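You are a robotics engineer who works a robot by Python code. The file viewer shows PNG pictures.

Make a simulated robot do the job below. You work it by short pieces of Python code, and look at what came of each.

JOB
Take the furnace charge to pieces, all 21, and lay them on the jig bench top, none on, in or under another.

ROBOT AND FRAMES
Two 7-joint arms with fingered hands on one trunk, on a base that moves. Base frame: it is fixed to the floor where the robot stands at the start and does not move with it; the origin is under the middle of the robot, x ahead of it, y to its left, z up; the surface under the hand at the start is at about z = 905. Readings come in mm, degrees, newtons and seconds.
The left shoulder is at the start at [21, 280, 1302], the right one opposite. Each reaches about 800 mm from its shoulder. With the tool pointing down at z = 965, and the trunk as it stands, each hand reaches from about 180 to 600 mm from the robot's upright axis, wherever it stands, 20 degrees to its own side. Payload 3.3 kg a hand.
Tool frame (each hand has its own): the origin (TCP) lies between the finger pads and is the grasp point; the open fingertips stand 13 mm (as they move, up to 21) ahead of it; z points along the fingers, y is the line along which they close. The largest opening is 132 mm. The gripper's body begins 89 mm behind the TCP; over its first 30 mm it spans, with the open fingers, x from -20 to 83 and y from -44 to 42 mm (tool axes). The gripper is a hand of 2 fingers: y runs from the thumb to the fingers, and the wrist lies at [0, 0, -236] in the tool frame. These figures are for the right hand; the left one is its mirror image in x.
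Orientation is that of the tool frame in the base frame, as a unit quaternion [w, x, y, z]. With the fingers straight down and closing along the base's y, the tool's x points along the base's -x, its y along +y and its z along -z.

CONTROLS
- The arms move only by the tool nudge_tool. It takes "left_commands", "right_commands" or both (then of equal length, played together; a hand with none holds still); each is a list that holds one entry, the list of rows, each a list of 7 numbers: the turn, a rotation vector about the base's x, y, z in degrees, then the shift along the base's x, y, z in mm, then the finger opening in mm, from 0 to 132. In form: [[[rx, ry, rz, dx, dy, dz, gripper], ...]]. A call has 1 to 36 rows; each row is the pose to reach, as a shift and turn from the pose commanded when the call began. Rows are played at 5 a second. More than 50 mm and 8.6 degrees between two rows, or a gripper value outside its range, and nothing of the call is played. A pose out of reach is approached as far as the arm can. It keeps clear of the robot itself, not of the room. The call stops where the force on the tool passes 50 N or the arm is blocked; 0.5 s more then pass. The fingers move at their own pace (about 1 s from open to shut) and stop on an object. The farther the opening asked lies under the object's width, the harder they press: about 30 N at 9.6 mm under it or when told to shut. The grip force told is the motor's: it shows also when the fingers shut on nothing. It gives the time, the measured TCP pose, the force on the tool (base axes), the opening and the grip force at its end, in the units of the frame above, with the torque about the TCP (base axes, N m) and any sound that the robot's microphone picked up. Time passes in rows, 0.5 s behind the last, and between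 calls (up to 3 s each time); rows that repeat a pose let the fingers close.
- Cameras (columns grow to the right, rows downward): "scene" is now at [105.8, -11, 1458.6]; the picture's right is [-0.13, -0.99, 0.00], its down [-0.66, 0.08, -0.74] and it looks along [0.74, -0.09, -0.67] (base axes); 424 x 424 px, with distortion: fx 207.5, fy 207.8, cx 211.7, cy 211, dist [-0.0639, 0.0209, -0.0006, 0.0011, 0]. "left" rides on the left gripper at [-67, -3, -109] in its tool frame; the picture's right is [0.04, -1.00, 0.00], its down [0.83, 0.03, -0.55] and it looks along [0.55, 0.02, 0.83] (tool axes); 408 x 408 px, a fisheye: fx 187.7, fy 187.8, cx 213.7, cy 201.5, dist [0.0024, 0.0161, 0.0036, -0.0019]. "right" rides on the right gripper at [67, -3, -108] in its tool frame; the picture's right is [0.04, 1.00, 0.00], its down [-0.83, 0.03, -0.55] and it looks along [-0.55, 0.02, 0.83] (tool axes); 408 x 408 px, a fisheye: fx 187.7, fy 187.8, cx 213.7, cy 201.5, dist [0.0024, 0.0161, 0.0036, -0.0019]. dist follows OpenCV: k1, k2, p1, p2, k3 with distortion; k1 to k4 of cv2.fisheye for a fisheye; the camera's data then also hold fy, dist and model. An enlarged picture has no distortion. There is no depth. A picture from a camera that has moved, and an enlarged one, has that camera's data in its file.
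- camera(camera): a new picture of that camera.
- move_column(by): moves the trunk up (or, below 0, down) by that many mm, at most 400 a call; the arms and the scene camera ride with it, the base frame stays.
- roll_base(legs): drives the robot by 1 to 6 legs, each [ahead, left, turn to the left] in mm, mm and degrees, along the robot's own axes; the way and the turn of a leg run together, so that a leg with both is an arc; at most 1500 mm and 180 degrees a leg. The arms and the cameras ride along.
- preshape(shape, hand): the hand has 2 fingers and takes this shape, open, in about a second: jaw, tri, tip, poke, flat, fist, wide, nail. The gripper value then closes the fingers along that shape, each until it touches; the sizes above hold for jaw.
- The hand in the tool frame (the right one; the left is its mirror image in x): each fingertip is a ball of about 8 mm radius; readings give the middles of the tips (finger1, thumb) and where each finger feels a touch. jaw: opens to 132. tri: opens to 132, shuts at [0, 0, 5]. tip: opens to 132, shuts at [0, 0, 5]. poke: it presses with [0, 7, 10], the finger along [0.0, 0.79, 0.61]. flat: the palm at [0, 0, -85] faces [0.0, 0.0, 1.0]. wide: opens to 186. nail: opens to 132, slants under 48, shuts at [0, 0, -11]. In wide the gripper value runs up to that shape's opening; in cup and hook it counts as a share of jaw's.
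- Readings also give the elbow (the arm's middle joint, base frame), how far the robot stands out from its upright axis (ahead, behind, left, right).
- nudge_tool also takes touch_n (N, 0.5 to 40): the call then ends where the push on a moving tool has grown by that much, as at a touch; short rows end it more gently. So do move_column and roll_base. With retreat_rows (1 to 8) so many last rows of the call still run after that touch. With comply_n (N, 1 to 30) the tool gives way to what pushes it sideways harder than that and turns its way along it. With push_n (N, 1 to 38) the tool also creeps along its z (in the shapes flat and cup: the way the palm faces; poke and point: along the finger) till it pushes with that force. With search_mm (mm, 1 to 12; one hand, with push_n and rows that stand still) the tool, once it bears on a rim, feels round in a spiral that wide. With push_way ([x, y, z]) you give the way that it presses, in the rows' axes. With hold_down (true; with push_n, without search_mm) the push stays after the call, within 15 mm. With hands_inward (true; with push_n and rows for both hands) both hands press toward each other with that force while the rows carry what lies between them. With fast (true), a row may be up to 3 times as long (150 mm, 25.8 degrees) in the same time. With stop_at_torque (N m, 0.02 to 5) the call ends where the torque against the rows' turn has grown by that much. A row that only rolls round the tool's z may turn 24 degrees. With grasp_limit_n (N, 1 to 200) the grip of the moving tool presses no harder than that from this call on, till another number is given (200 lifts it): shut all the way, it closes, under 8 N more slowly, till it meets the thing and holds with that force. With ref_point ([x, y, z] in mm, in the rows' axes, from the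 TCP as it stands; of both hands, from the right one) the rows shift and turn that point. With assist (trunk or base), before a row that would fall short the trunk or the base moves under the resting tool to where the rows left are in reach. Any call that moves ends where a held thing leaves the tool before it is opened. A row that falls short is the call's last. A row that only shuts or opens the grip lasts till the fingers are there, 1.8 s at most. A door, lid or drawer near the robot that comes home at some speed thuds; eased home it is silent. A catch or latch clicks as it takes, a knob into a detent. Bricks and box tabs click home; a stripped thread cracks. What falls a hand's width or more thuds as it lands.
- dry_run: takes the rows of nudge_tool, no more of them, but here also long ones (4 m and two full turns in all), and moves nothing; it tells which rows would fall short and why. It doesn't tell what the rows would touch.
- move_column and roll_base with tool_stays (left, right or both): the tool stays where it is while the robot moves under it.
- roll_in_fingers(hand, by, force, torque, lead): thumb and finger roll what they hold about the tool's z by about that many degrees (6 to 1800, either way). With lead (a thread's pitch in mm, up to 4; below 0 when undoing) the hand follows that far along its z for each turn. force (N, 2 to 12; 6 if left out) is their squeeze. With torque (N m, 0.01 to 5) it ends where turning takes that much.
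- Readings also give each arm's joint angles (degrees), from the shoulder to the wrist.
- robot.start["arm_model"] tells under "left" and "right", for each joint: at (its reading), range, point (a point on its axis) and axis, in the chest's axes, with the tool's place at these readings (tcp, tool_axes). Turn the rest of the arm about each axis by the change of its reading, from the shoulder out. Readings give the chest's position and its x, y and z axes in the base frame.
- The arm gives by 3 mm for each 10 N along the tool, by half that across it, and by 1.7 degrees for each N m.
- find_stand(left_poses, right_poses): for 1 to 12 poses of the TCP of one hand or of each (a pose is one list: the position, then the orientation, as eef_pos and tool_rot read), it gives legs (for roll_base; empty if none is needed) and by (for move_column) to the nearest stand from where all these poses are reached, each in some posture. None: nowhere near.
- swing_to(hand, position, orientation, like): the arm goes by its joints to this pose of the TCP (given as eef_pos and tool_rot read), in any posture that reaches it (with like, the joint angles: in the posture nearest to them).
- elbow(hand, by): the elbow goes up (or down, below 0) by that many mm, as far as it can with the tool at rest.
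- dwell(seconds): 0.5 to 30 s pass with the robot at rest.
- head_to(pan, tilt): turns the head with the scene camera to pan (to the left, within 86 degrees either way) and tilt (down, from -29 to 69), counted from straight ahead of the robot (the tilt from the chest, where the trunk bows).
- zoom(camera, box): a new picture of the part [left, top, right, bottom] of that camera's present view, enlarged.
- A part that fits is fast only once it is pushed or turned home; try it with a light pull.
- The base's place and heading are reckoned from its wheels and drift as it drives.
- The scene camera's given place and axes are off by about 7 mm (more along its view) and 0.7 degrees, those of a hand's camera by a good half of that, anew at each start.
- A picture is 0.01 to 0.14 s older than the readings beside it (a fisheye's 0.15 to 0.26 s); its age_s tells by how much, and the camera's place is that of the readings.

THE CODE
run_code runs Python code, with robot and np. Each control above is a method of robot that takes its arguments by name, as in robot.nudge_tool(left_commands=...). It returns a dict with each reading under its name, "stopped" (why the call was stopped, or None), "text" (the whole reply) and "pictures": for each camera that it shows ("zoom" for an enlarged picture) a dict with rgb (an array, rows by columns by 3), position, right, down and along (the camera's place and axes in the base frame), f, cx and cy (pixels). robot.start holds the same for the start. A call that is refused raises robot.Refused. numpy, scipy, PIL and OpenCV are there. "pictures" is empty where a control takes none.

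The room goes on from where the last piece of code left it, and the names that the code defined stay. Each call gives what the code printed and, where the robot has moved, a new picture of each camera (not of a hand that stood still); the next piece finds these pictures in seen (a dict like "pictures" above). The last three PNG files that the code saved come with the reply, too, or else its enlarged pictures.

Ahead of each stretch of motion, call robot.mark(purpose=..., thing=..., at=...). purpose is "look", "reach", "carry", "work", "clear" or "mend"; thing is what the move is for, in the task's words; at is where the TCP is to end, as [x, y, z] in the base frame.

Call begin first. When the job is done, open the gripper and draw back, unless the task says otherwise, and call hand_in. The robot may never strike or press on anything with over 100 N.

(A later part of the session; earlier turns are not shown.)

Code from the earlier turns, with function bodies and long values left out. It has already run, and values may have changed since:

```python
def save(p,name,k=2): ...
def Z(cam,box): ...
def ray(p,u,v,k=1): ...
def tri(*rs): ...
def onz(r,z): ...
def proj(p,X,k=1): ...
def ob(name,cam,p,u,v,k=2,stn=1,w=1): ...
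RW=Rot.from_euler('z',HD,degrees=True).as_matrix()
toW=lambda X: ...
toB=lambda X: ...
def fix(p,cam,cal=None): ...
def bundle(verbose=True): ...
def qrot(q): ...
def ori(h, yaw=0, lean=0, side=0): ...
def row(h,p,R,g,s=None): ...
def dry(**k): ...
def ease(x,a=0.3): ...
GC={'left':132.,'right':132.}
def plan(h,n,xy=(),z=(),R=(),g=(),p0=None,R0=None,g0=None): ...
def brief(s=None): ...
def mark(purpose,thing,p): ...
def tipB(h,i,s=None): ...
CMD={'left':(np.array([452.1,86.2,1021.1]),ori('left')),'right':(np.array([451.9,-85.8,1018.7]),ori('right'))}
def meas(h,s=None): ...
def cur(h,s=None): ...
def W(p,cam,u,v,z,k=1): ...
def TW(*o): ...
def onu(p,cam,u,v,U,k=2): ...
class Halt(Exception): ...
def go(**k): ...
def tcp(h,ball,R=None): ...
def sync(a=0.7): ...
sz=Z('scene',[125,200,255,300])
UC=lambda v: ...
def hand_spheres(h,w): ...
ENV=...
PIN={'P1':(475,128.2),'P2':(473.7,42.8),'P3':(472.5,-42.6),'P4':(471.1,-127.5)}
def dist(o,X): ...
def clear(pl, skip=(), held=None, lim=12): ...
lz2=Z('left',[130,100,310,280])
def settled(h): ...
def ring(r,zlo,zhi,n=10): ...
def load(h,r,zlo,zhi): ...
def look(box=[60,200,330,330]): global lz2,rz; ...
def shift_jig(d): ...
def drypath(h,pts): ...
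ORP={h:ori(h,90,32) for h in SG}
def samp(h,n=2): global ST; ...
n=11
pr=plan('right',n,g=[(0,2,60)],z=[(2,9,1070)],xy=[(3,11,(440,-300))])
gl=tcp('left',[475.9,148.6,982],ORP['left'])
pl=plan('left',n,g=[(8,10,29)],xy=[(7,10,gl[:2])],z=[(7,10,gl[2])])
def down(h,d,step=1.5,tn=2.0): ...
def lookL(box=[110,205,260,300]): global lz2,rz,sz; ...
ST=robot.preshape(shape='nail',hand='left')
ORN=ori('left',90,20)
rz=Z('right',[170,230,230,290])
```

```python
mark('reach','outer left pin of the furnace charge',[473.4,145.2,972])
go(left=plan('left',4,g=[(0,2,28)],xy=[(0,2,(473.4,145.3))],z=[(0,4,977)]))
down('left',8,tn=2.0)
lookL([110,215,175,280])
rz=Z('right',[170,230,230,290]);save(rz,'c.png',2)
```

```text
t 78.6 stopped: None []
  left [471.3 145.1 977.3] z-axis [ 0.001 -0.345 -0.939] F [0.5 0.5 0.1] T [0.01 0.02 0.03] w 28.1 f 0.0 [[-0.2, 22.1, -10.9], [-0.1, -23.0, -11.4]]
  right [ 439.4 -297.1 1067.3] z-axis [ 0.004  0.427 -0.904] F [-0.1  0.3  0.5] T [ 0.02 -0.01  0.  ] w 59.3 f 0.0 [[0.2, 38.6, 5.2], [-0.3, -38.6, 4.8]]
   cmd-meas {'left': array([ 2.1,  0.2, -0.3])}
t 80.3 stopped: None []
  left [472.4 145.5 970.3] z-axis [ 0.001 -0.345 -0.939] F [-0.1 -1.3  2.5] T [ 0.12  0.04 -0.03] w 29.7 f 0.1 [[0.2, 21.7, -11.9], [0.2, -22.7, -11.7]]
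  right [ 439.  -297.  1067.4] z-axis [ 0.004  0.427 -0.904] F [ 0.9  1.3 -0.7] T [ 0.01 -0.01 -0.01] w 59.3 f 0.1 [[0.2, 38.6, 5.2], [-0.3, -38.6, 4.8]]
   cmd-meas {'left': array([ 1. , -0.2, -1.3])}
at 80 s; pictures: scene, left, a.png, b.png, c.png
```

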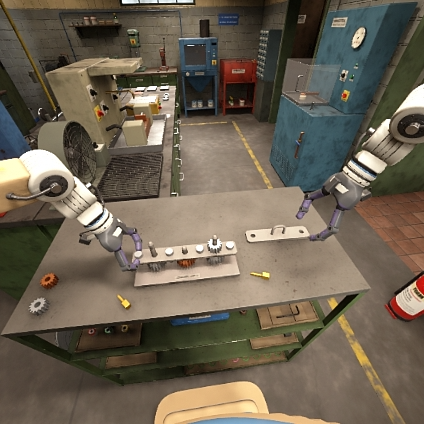

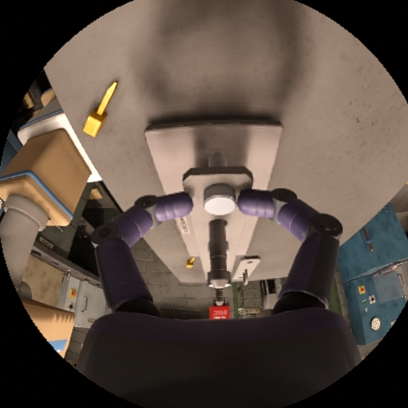

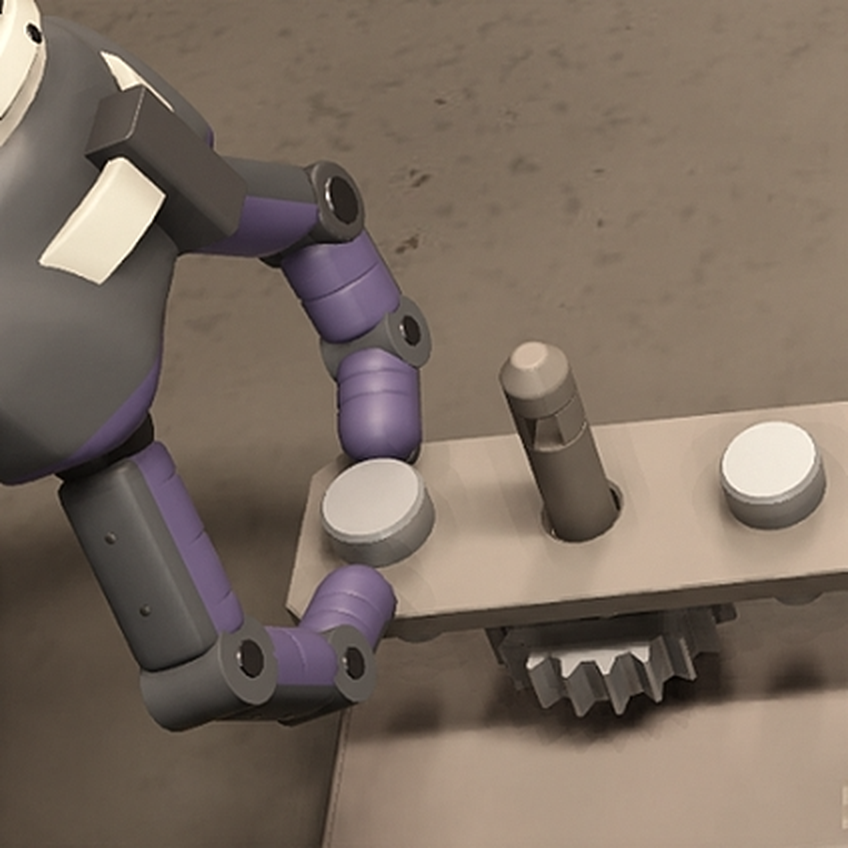

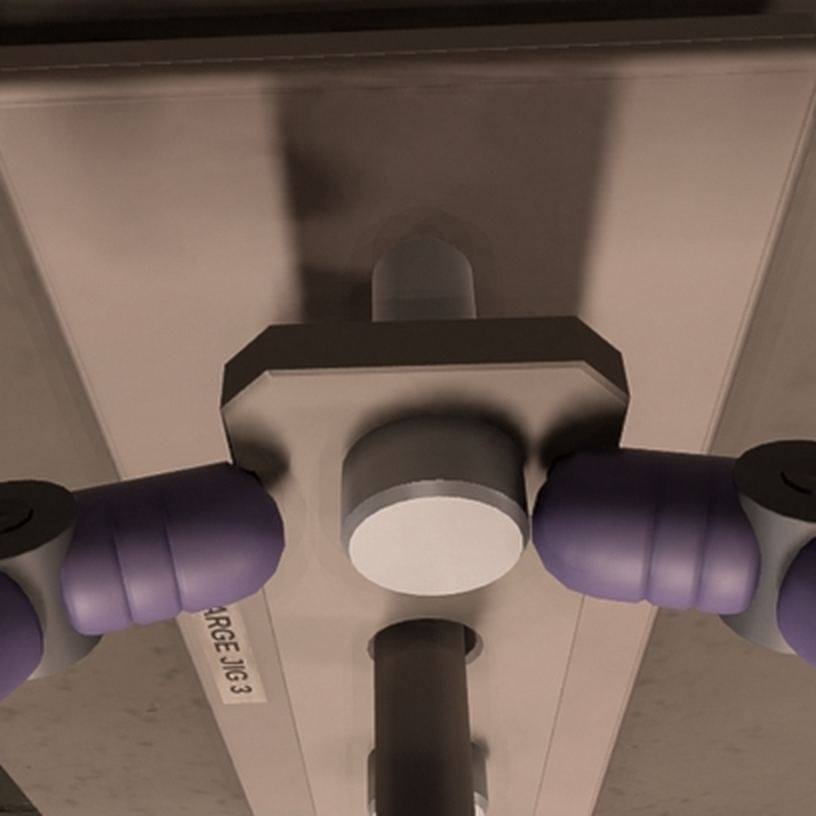

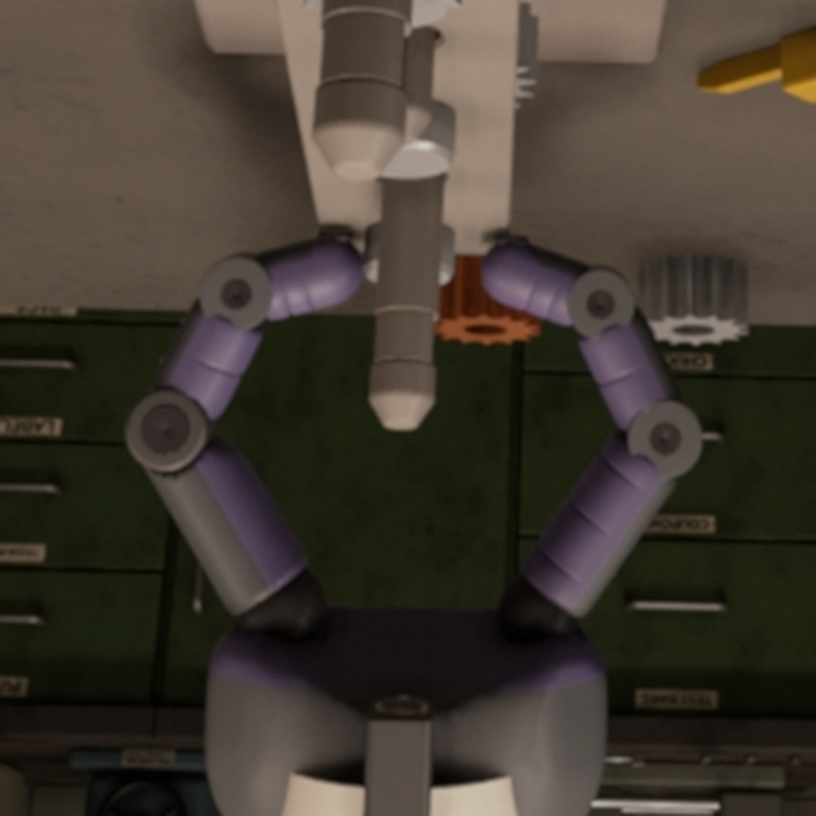

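```python
p_=CMD['left'][0]
go(left=plan('left',4,xy=[(0,1,(p_[0]+3,p_[1]))],g=[(1,2,0)]),grasp_limit_n=6,push_n=3,push_way=[0,0,-1])
lookL([110,215,175,280])
rz=Z('right',[170,230,230,290]);save(rz,'c.png',2)
```

```text
t 81.7 stopped: None []
  left [475.6 147.  972.6] z-axis [ 0.002 -0.345 -0.939] F [0.2 1.  5.8] T [0.01 0.   0.08] w 15.9 f 5.9 [[-0.5, 16.8, -9.6], [0.1, -17.2, -11.1]]
  right [ 439.1 -296.7 1067.6] z-axis [ 0.004  0.427 -0.904] F [-0.  -0.3  0.2] T [ 0.01 -0.03  0.  ] w 59.3 f 0.1 [[0.2, 38.6, 5.2], [-0.3, -38.6, 4.8]]
   ['left_mean force: [-0.05, 0.36, 4.78]', 'left_touch: [[-0.9, 10.3, -3.0], -]', 'right_mean force: [0.2, -0.22, 0.23]']
   cmd-meas {'left': array([0., 0., 0.])}
at 82 s; pictures: scene, left, a.png, b.png, c.png
```

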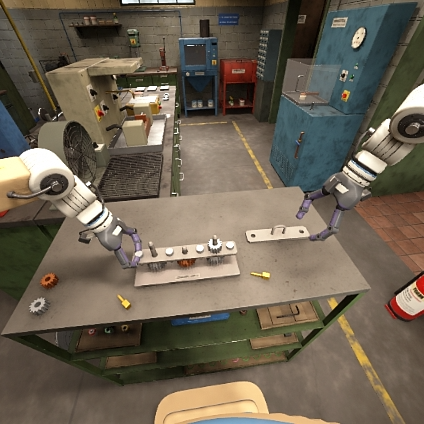

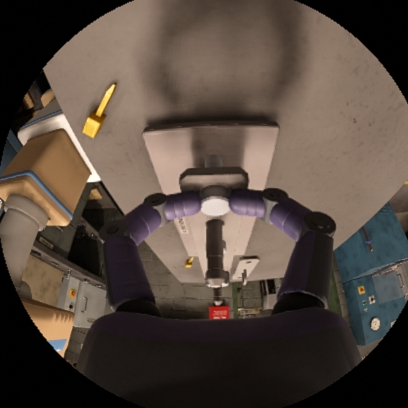

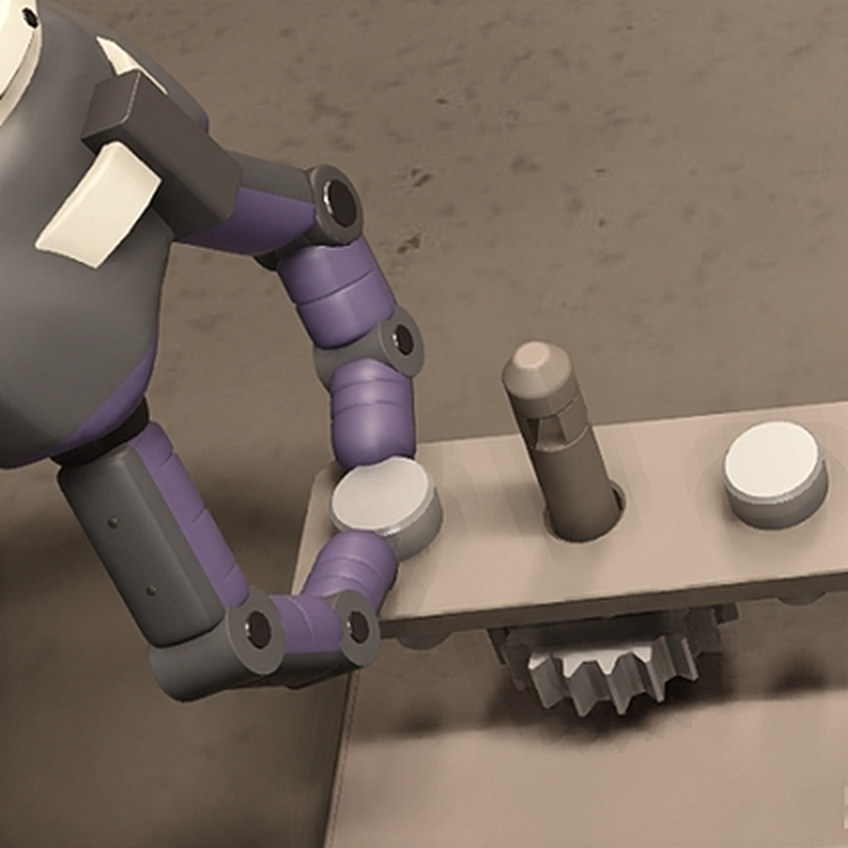

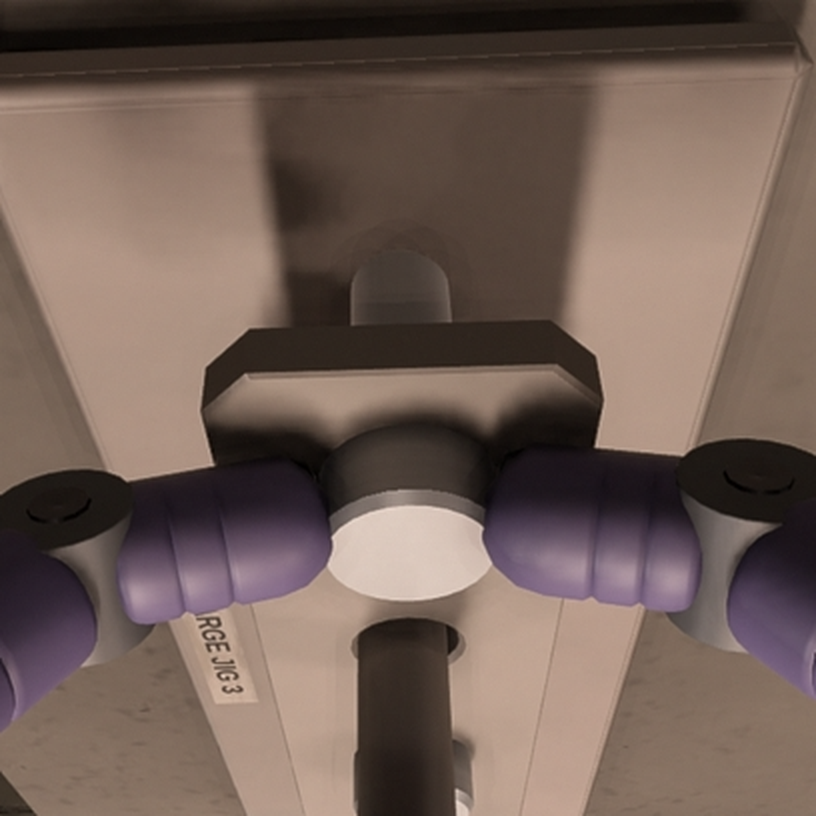

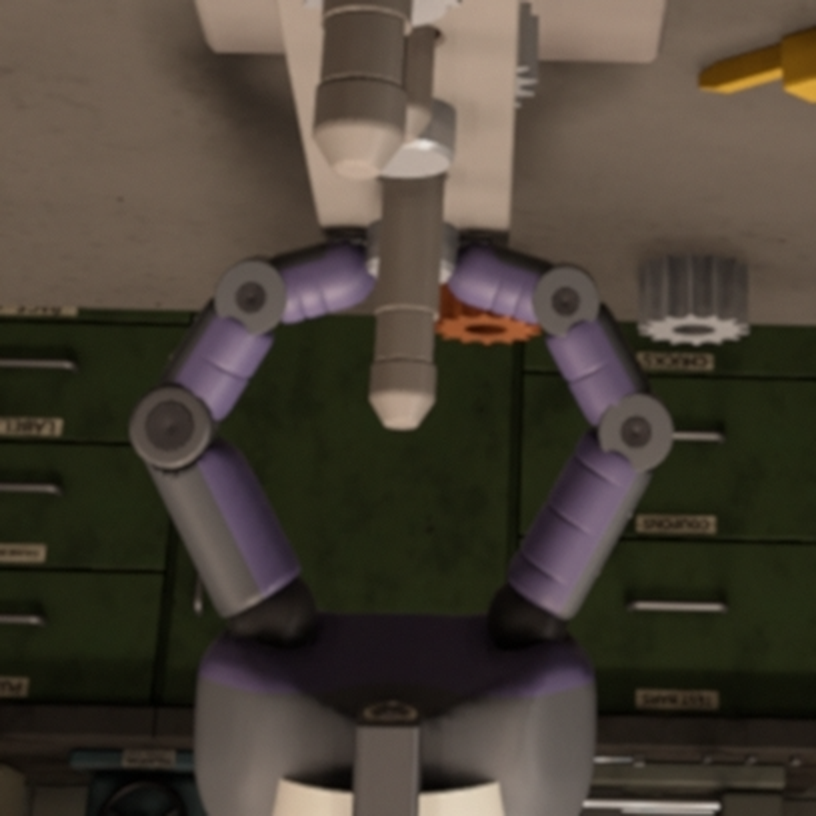

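```python
mark('carry','outer left pin of the furnace charge',CMD['left'][0]+[0,0,24])
p_=CMD['left'][0]
try: go(left=[(p_+[0,-.3*i,8*i],CMD['left'][1],0) for i in (1,2,3)])
except Halt as e: print(e)
lookL([110,215,175,280])
rz=Z('right',[170,230,230,290]);save(rz,'c.png',2)
```

```text
t 82.8 stopped: None []
  left [475.2 145.2 996.4] z-axis [ 0.001 -0.344 -0.939] F [-0.   0.1 -1.3] T [ 0.02 -0.   -0.05] w 14.3 f 5.1 [[0.0, 13.8, -11.6], [0.1, -17.2, -11.1]]
  right [ 439.1 -296.8 1067.5] z-axis [ 0.004  0.427 -0.904] F [0.4 0.1 0.1] T [0.01 0.03 0.03] w 59.3 f 0.1 [[0.2, 38.6, 5.2], [-0.3, -38.6, 4.8]]
   ['left_touch: [[3.0, 9.7, -3.9], [2.6, -11.6, -4.5]]']
   cmd-meas {'left': array([0.4, 0.9, 0.2])}
at 83 s; pictures: scene, left, a.png, b.png, c.png
```

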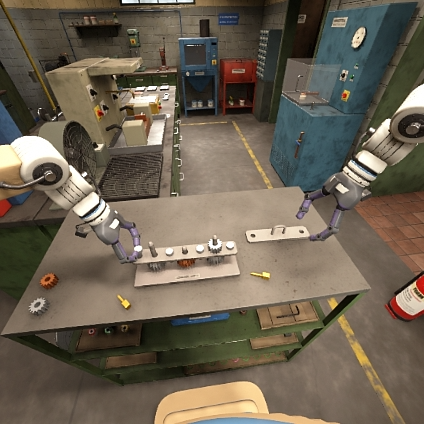

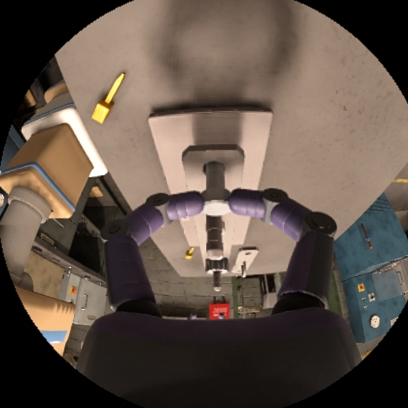

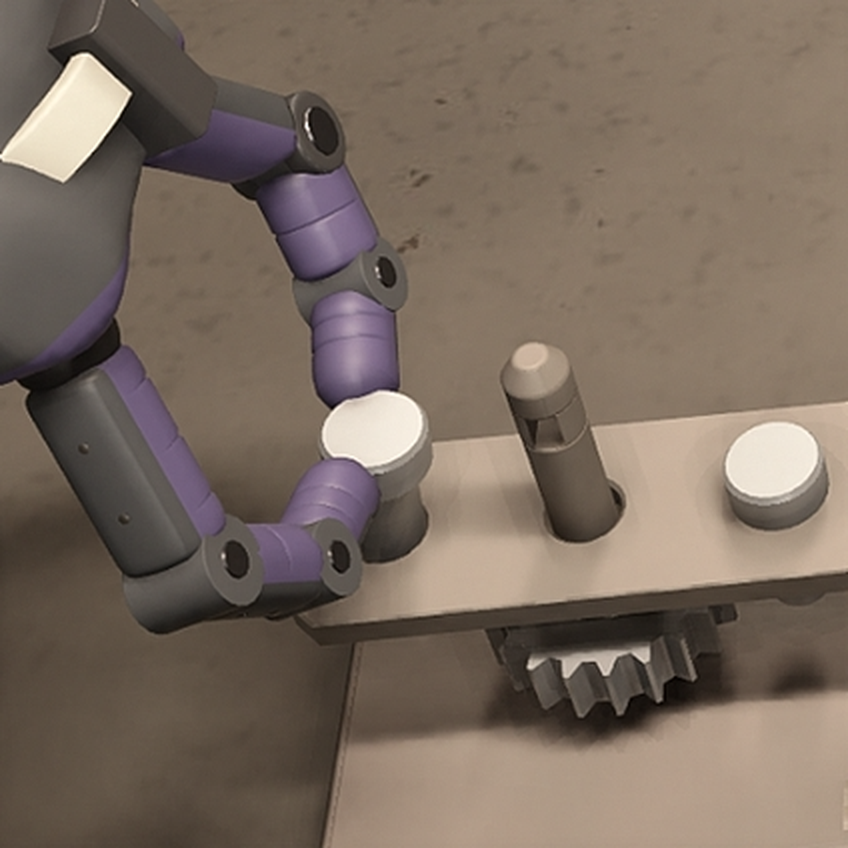

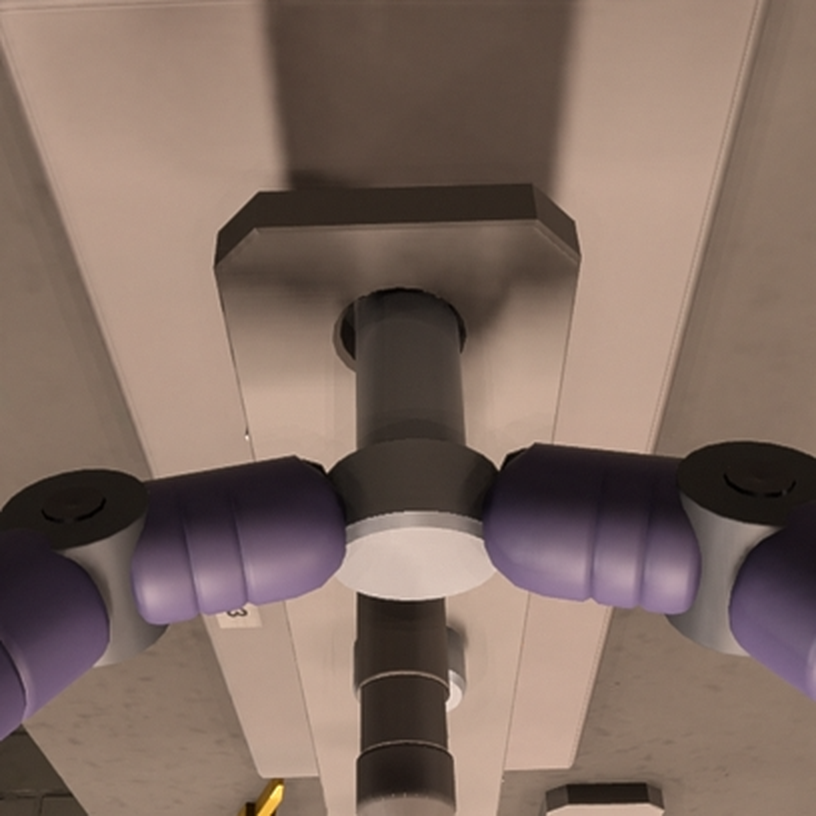

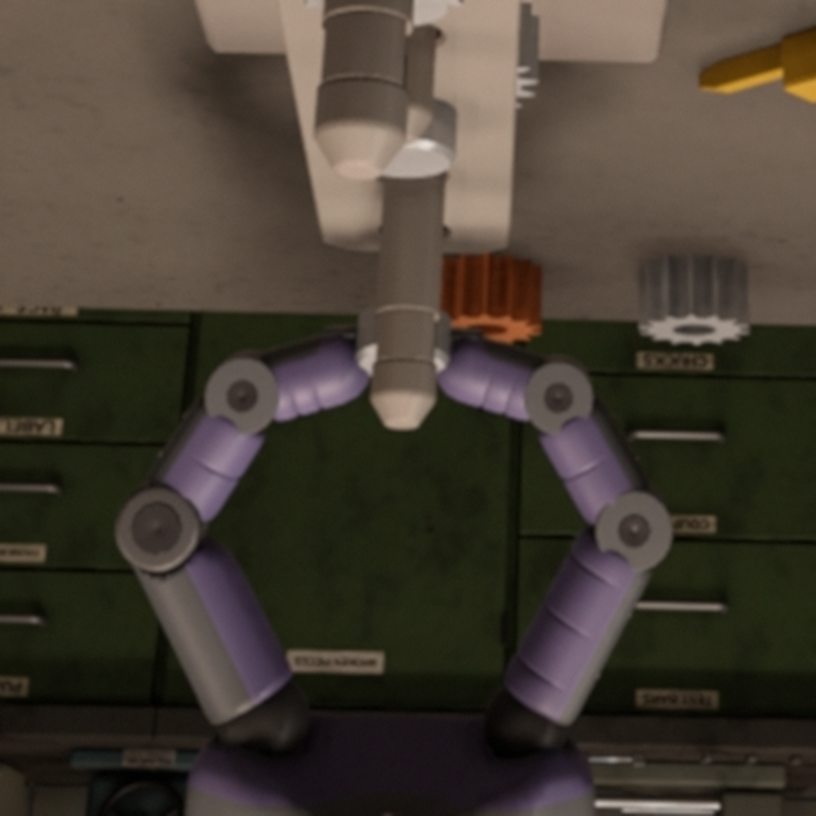

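```python
X,e=TW((sz,'scene',375,430,2),(lz2,'left',413,563,2));print('head top',X,e)
def intool(X,h='left'):
    p,R_=meas(h); return R_.inv().apply(np.array(X)-p)
print(intool(X), 'balls',[toW(tipB('left',i)) for i in(0,1)])
print('hole',W(lz2,'left',400,340,971,2),W(sz,'scene',393,525,971,2))
for uv in[(413,512),(413,527),(413,600),(413,440)]: print(uv,onu(lz2,'left',*uv,477),ray(fix(lz2,'left'),*uv,2)[1]@RW)
pk=Z('scene',[125,240,155,270]);save(pk,'a.png',2)
print(toW(fix(lz2,'left')['position']))
for yaw in (35,20):
  for t in [(585,350),(505,325),(560,350)]:
    for ln in(-62,-55): print(yaw,t,ln,drypath('left',[([476,146,1030],ORN),([t[0],t[1],990],ori('left',yaw,ln)),([t[0],t[1],912],ori('left',yaw,ln))])[:160])
```

```text
head top [ 477.9  142.8 1005.1] [0.3 0.3]
[ 5.3 -2.7 -7.3] balls [array([ 461.4,  149.2, 1007.3]), array([ 492.4,  149. , 1006.9])]
hole [476.9 147.1 971. ] [479.  147.7 971. ]
(413, 512) [477.   64.1 938.6] [-0.  -0.8 -0.6]
(413, 527) [477.   72.8 948.8] [-0.  -0.8 -0.6]
(413, 600) [477.  103.9 985.9] [-0.  -0.8 -0.5]
(413, 440) [477.    2.4 865.1] [-0.  -0.8 -0.7]
[ 479.1  249.  1076.3]
35 (585, 350) -62 every row is in reach
35 (585, 350) -55 every row is in reach
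35 (505, 325) -62 every row is in reach
35 (505, 325) -55 every row is in reach
35 (560, 350) -62 every row is in reach
35 (560, 350) -55 every row is in reach
20 (585, 350) -62 every row is in reach
20 (585, 350) -55 every row is in reach
20 (505, 325) -62 every row is in reach
20 (505, 325) -55 every row is in reach
20 (560, 350) -62 every row is in reach
20 (560, 350) -55 every row is in reach
at 83 s; pictures: scene, a.png
```

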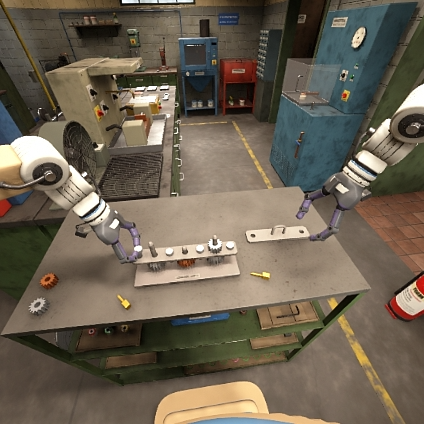

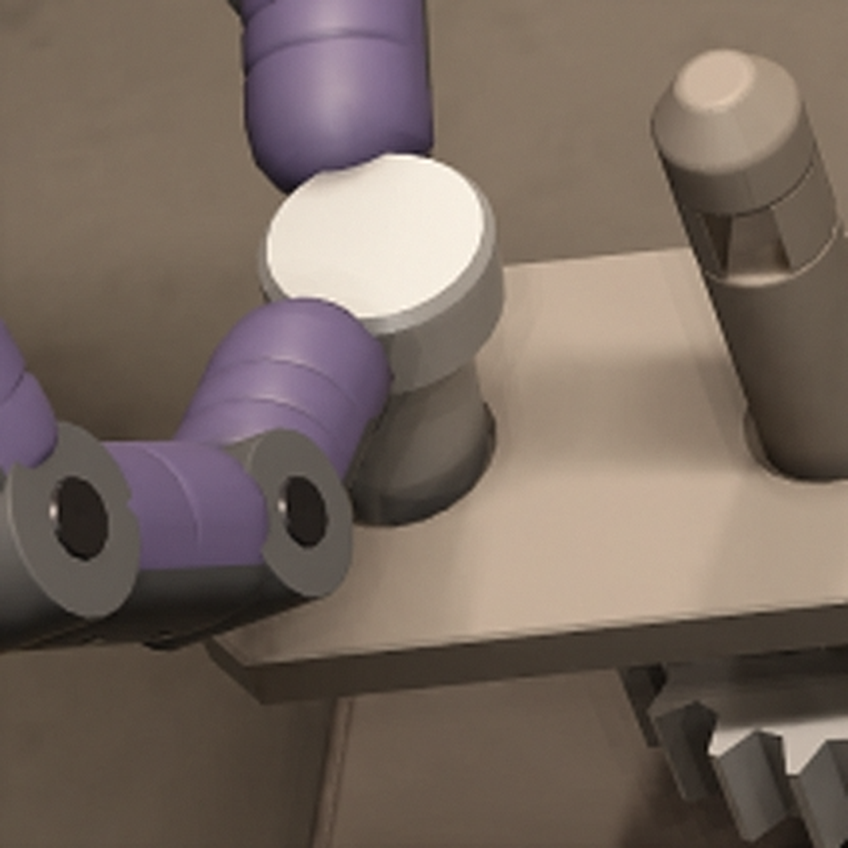

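```python
p_=CMD['left'][0]
pl=plan('left',14,z=[(0,4.5,p_[2]+24),(8,14,957)],xy=[(4,12,(468,232))])
mark('carry','outer left pin of the furnace charge',[468,232,945])
try: go(left=pl)
except Halt as e: print(e)
lookL([80,245,140,305])
rz=Z('right',[170,215,250,295]);save(rz,'c.png',2)
```

```text
t 86.0 stopped: None []
  left [467.1 232.7 953.1] z-axis [-0.001 -0.348 -0.938] F [ 0.1  0.3 -1.8] T [0.03 0.01 0.01] w 13.2 f 5.7 [[0.1, 15.4, -9.7], [0.1, -16.1, -11.0]]
  right [ 440.4 -297.  1067.6] z-axis [ 0.     0.425 -0.905] F [0.3 1.2 0. ] T [ 0.03 -0.01  0.01] w 59.3 f 0.1 [[0.2, 38.6, 5.2], [-0.3, -38.6, 4.8]]
   ['left_touch: [[2.4, 10.2, -3.8], [3.0, -11.1, -2.9]]']
   cmd-meas {'left': array([ 0.9, -0.7,  3.9])}
at 86 s; pictures: scene, left, a.png, b.png, c.png
```

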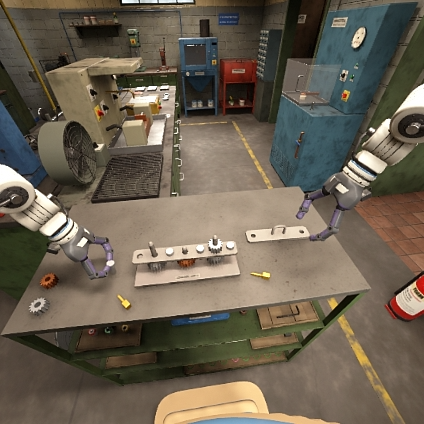

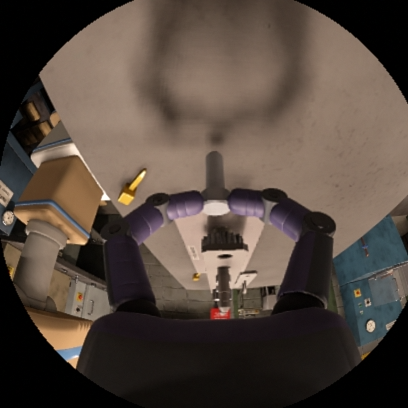

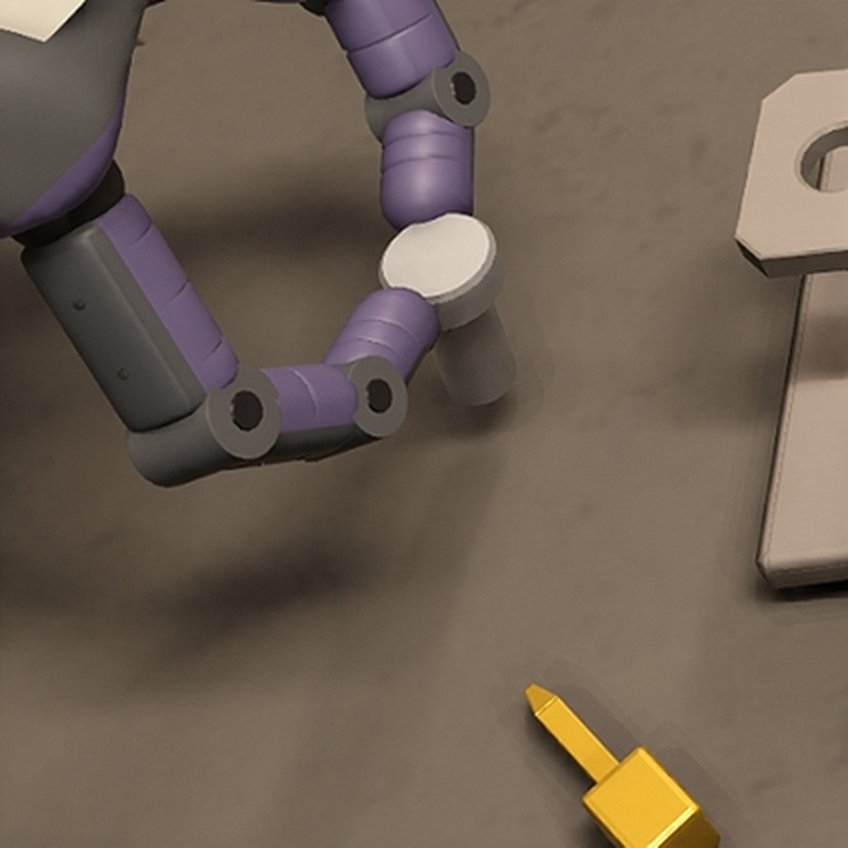

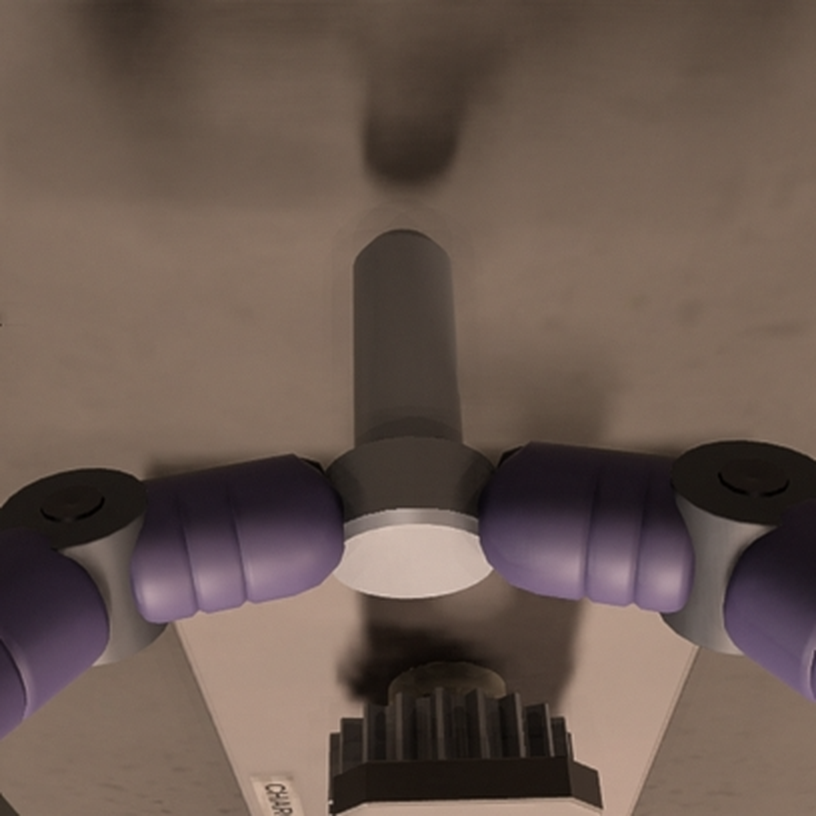

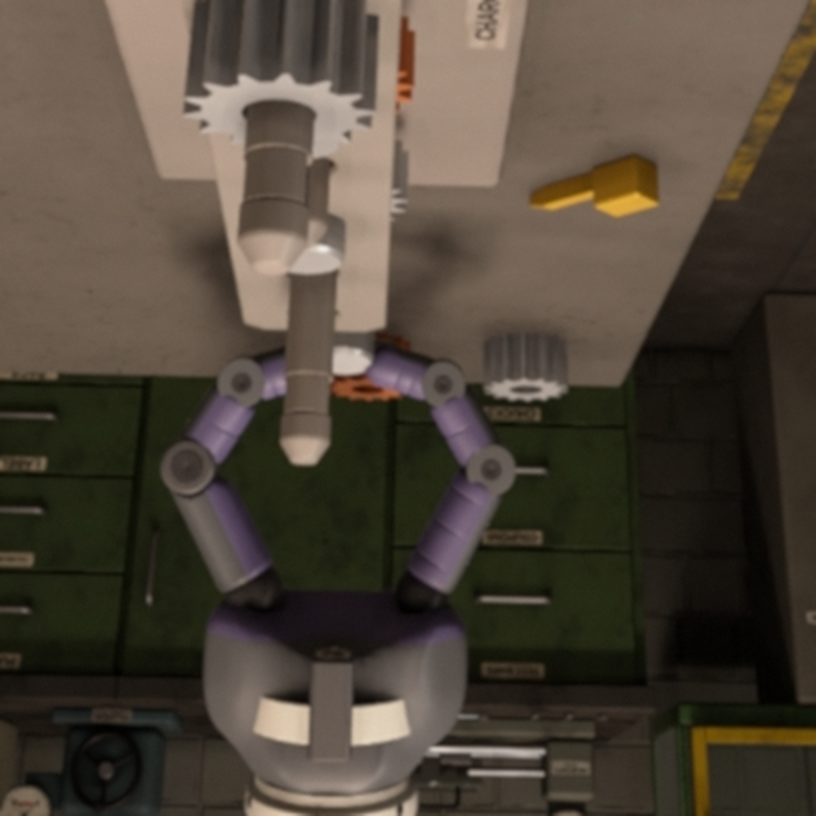

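```python
A_,e=TW((sz,'scene',438,256,2),(lz2,'left',412,561,2));B_,e2=TW((sz,'scene',481,371,2),(lz2,'left',403,266,2))
d=A_-B_;print(A_,e,B_,e2,np.linalg.norm(d),np.degrees(np.arctan2(d[0],d[2])),np.degrees(np.arctan2(d[1],d[2])),intool(A_),settled('left'))
```

```text
[470.2 230.9 963.9] [0.1 0.1] [470.7 237.6 919.2] [0.4 0.4] 45.23795999164923 -0.6768933139070277 -8.609485961088948 [ 5.5 -3.1 -9.5] [469.5 233.7 954.4]
at 86 s; pictures: none, as the robot has not moved
```

```python
CMD['left']=(np.array([468.3,233,954.0]),CMD['left'][1])
go(left=plan('left',3,R=[(0,2,ori('left',90,28.6))],z=[(0,3,946.5)]))
down('left',8,step=1.2,tn=1.5)
lookL([80,245,140,305])
```

```text
t 87.0 stopped: None []
  left [466.7 230.7 947.2] z-axis [ 0.    -0.478 -0.878] F [-0.6  0.1 -1. ] T [-0.02  0.01  0.02] w 13.2 f 6.6 [[0.1, 15.4, -9.7], [0.1, -16.1, -11.0]]
  right [ 440.5 -297.1 1067.7] z-axis [ 0.     0.425 -0.905] F [ 0.6 -0.5  0. ] T [-0.01 -0.01  0.  ] w 59.3 f 0.0 [[0.2, 38.6, 5.2], [-0.3, -38.6, 4.8]]
   ['left_touch: [[3.2, 9.6, -2.7], [2.9, -10.9, -2.7]]']
   cmd-meas {'left': array([ 1.6,  2.3, -0.7])}
t 88.9 stopped: stopped in row 7 (left hand): the force on the tool changed by as much as was asked; the commanded pose now lies on the row's line, as far along as the tool got []
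  left [467.1 230.  942.6] z-axis [-0.002 -0.477 -0.879] F [-0.1  0.6 -0.7] T [ 0.   -0.05  0.01] w 13.2 f 6.1 [[0.1, 15.4, -9.7], [0.1, -16.1, -11.0]]
  right [ 440.5 -296.9 1067.6] z-axis [ 0.     0.425 -0.905] F [-0.7 -0.1  0.2] T [-0.02  0.03  0.01] w 59.3 f 0.2 [[0.2, 38.6, 5.2], [-0.3, -38.6, 4.8]]
   ['left_touch: [[2.9, 10.0, -3.2], [3.6, -11.5, -3.5]]']
   cmd-meas {'left': array([0., 0., 0.])}
at 89 s; pictures: scene, left, a.png, b.png
```

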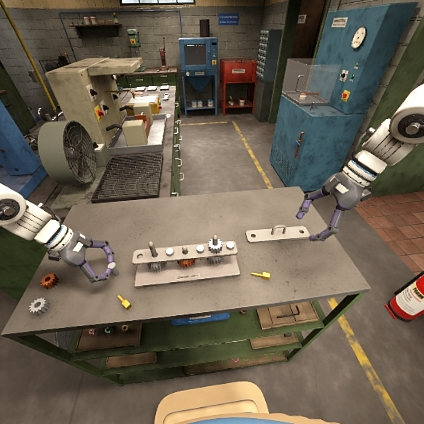

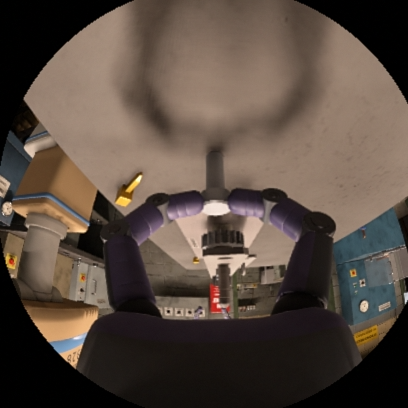

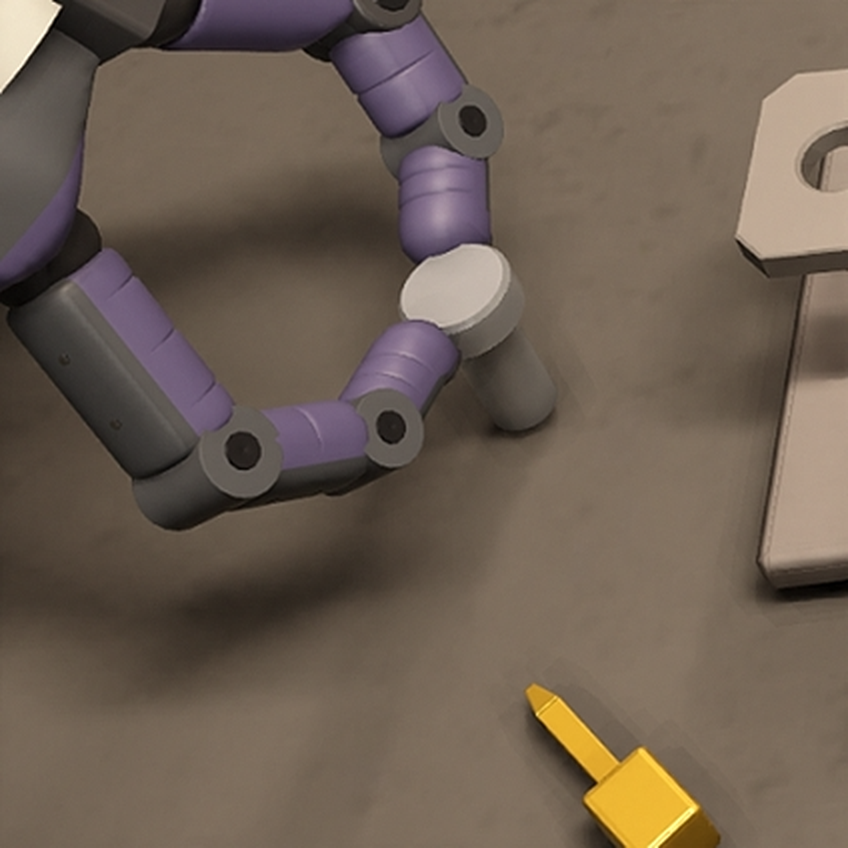

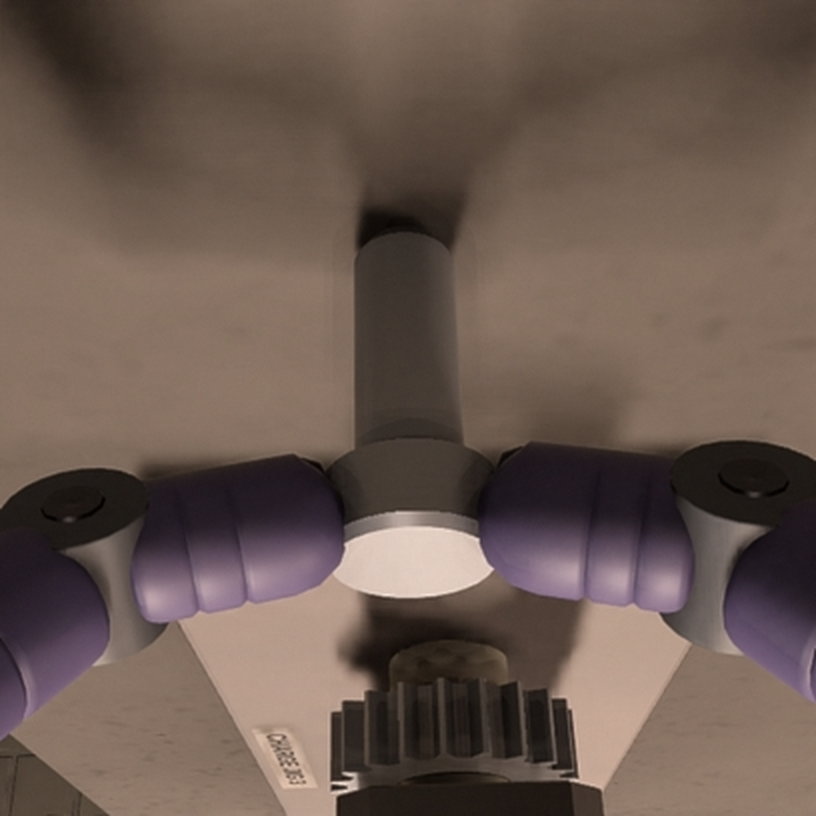

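```python
A_,e=TW((sz,'scene',455,283,2),(lz2,'left',412,562,2));B_,e2=TW((sz,'scene',522,397,2),(lz2,'left',404,264,2))
d=A_-B_;print(A_,e,B_,e2,np.linalg.norm(d),np.degrees(np.arctan2(d[0],d[2])),np.degrees(np.arctan2(d[1],d[2])),intool(A_),settled('left'))
for yaw,ln in[(90,0),(100,0),(110,0),(120,0)]:
    print(yaw,drypath('left',[([470,230,1060],ori('left',yaw,ln)),([*PIN['P2'],1040],ori('left',yaw,ln)),([*PIN['P2'],970],ori('left',yaw,ln))]))
print(drypath('left',[([470,290,1000],ori('left',90,0)),([470,290,941],ori('left',90,0)),([470,350,941],ori('left',90,0)),([410,265,941],ori('left',90,0))]))
```

```text
[469.9 231.4 953. ] [0.6 0.6] [470.1 232.7 907.8] [0.7 0.7] 45.25212849610022 -0.1903017938648711 -1.6477420576000352 [ 3.7 -2.8 -9.8] [468.6 233.3 942.8]
90 every row is in reach
100 every row is in reach
110 every row is in reach
120 every row is in reach
every row is in reach
at 89 s; pictures: scene
```

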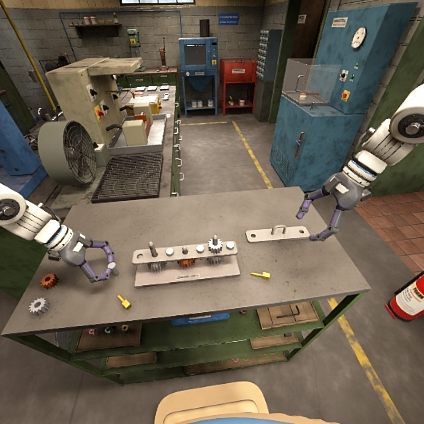

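```python
SHAPE={'left':'nail','right':'jaw'}
_hs=hand_spheres
def hand_spheres(h,w):
    S=_hs(h,w)
    if SHAPE[h]=='nail' and w<50:
        b=w/2+8;k=0
        for s in(1,-1):
            pts=np.array([[0,s*b,-11],[0,s*(b+23),-20],[0,s*(b+38),-47],[0,s*30,-85]]);rad=[8.8,10,11.5,12]
            for i in range(3):
                for t in np.linspace(0,1,4,endpoint=False): S[k]=[*(pts[i]*(1-t)+pts[i+1]*t),rad[i]*(1-t)+rad[i+1]*t];k+=1
    return S
UP=ori('left',90,0)
ENV['P1']=('c',470,232,11,905,953)
CMD['left']=(np.array([468.2,232,942.4]),CMD['left'][1]);GC['left']=12
n=19
pl=plan('left',n,g=[(0,3,28)],z=[(0,1,941.8),(3.5,10,1045),(13,19,971.5)],xy=[(6.5,14.5,(PIN['P2'][0]+.3,PIN['P2'][1]))],R=[(6,13,UP)])
clear({'left':pl})
mark('reach','second pin of the furnace charge',pl[-1][0])
go(left=pl)
lookL([95,225,195,305])
```

```text
{('left', 'tray'): (2.2, 19), ('left', 'P1'): (-5.7, 1), ('left', 'P2'): (1.9, 19), ('hands', ''): (306.2, 19)}
t 94.6 stopped: None []
  left [474.4  62.6 971.9] z-axis [-0.001 -0.002 -1.   ] F [0.4 0.1 0.5] T [-0.03  0.    0.  ] w 24.8 f 0.0 [[0.5, 20.7, -10.5], [-0.7, -22.9, -10.2]]
  right [ 439.9 -297.9 1065.7] z-axis [ 0.001  0.427 -0.904] F [-0.5  0.5 -0.1] T [ 0.01 -0.02  0.02] w 59.3 f 0.0 [[0.2, 38.6, 5.2], [-0.3, -38.6, 4.8]]
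   cmd-meas {'left': array([ 1. ,  0.6, -0.4])}
at 95 s; pictures: scene, left, a.png, b.png
```

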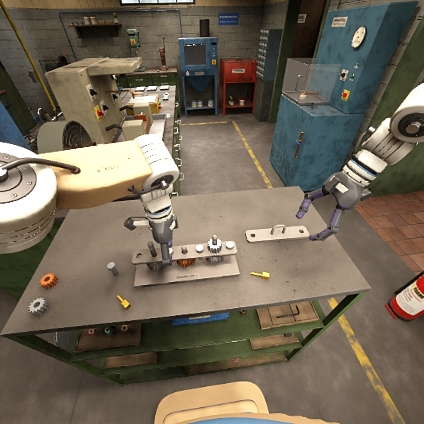

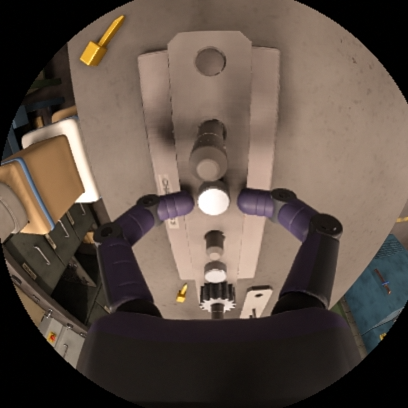

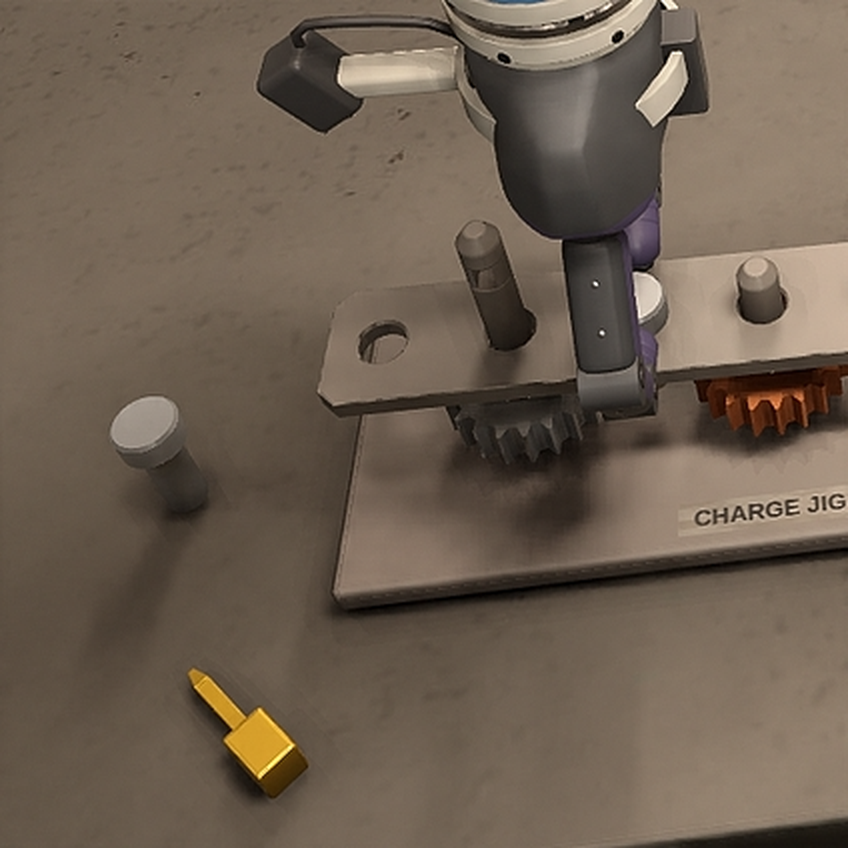

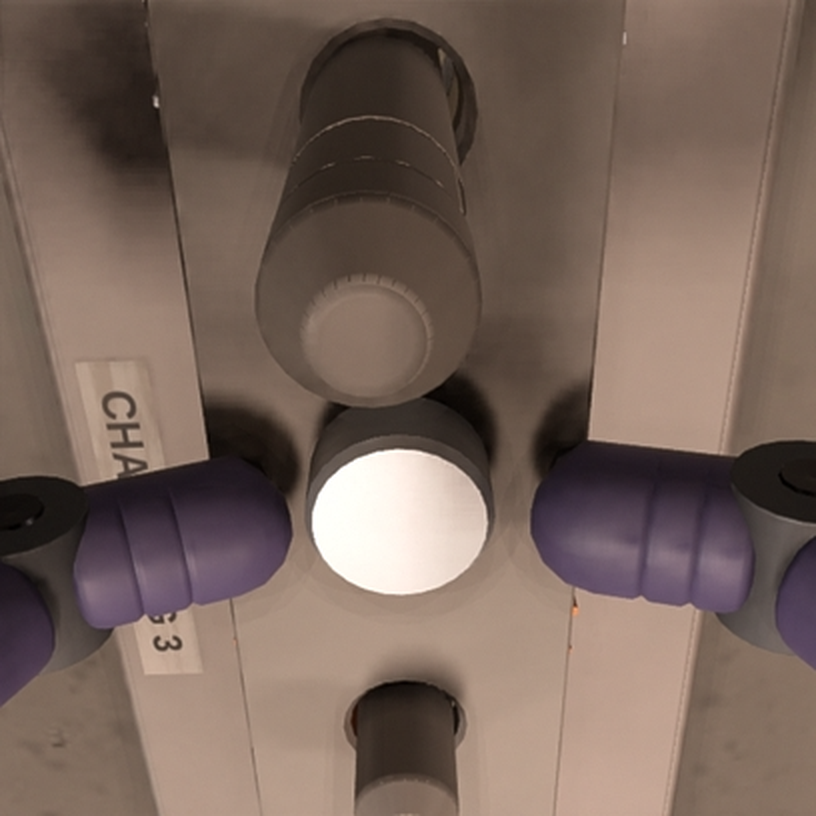

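```python
X=W(lz2,'left',400,521,982.8,2);S_=settled('left');print(X,S_)
def nailgrip(dxy=(0,0),dz=-2.5,lim=6):
    p_=CMD['left'][0]
    return go(left=plan('left',5,xy=[(0,1,p_[:2]+dxy)],z=[(0,2,p_[2]+dz)],g=[(3,4,0)]),grasp_limit_n=lim,push_n=3,push_way=[0,0,-1])
nailgrip(np.clip(X[:2]-S_[:2],-2,2)*[.5,1])
p_=CMD['left'][0]
mark('carry','second pin of the furnace charge',p_+[0,0,24])
try: go(left=[(p_+[0,0,8*i],CMD['left'][1],0) for i in (1,2,3)])
except Halt as e: print(e)
lookL([130,215,200,285])
```

```text
[474.4  64.8 982.8] [474.7  63.7 973. ]
t 96.1 stopped: None []
  left [475.   64.7 969.7] z-axis [-0.001 -0.002 -1.   ] F [-0.3  2.1  8.4] T [ 0.06  0.07 -0.01] w 17.0 f 0.0 [[-0.9, 16.1, -11.4], [-0.4, -17.2, -11.0]]
  right [ 439.8 -297.7 1065.8] z-axis [ 0.001  0.427 -0.904] F [ 0.6  0.5 -0.6] T [-0.01  0.01  0.  ] w 59.3 f 0.0 [[0.2, 38.6, 5.2], [-0.3, -38.6, 4.8]]
   ['left_mean force: [-0.23, 0.24, 4.21]', 'right_mean force: [0.11, -0.13, 0.1]']
   cmd-meas {'left': array([0., 0., 0.])}
t 97.4 stopped: None []
  left [473.2  64.8 992.3] z-axis [-0.001 -0.002 -1.   ] F [-1.8 -0.5 -1. ] T [-0.04  0.02  0.01] w 15.6 f 6.2 [[0.0, 17.0, -11.8], [0.3, -12.6, -12.5]]
  right [ 439.9 -298.  1065.7] z-axis [ 0.001  0.427 -0.904] F [ 0.2 -0.   0.2] T [-0.02  0.02  0.04] w 59.3 f 0.0 [[0.2, 38.6, 5.2], [-0.3, -38.6, 4.8]]
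   ['left_touch: [[3.0, 10.9, -5.1], [1.6, -10.2, -9.2]]']
   cmd-meas {'left': array([ 1.8, -0.1,  1.4])}
at 97 s; pictures: scene, left, a.png, b.png
```

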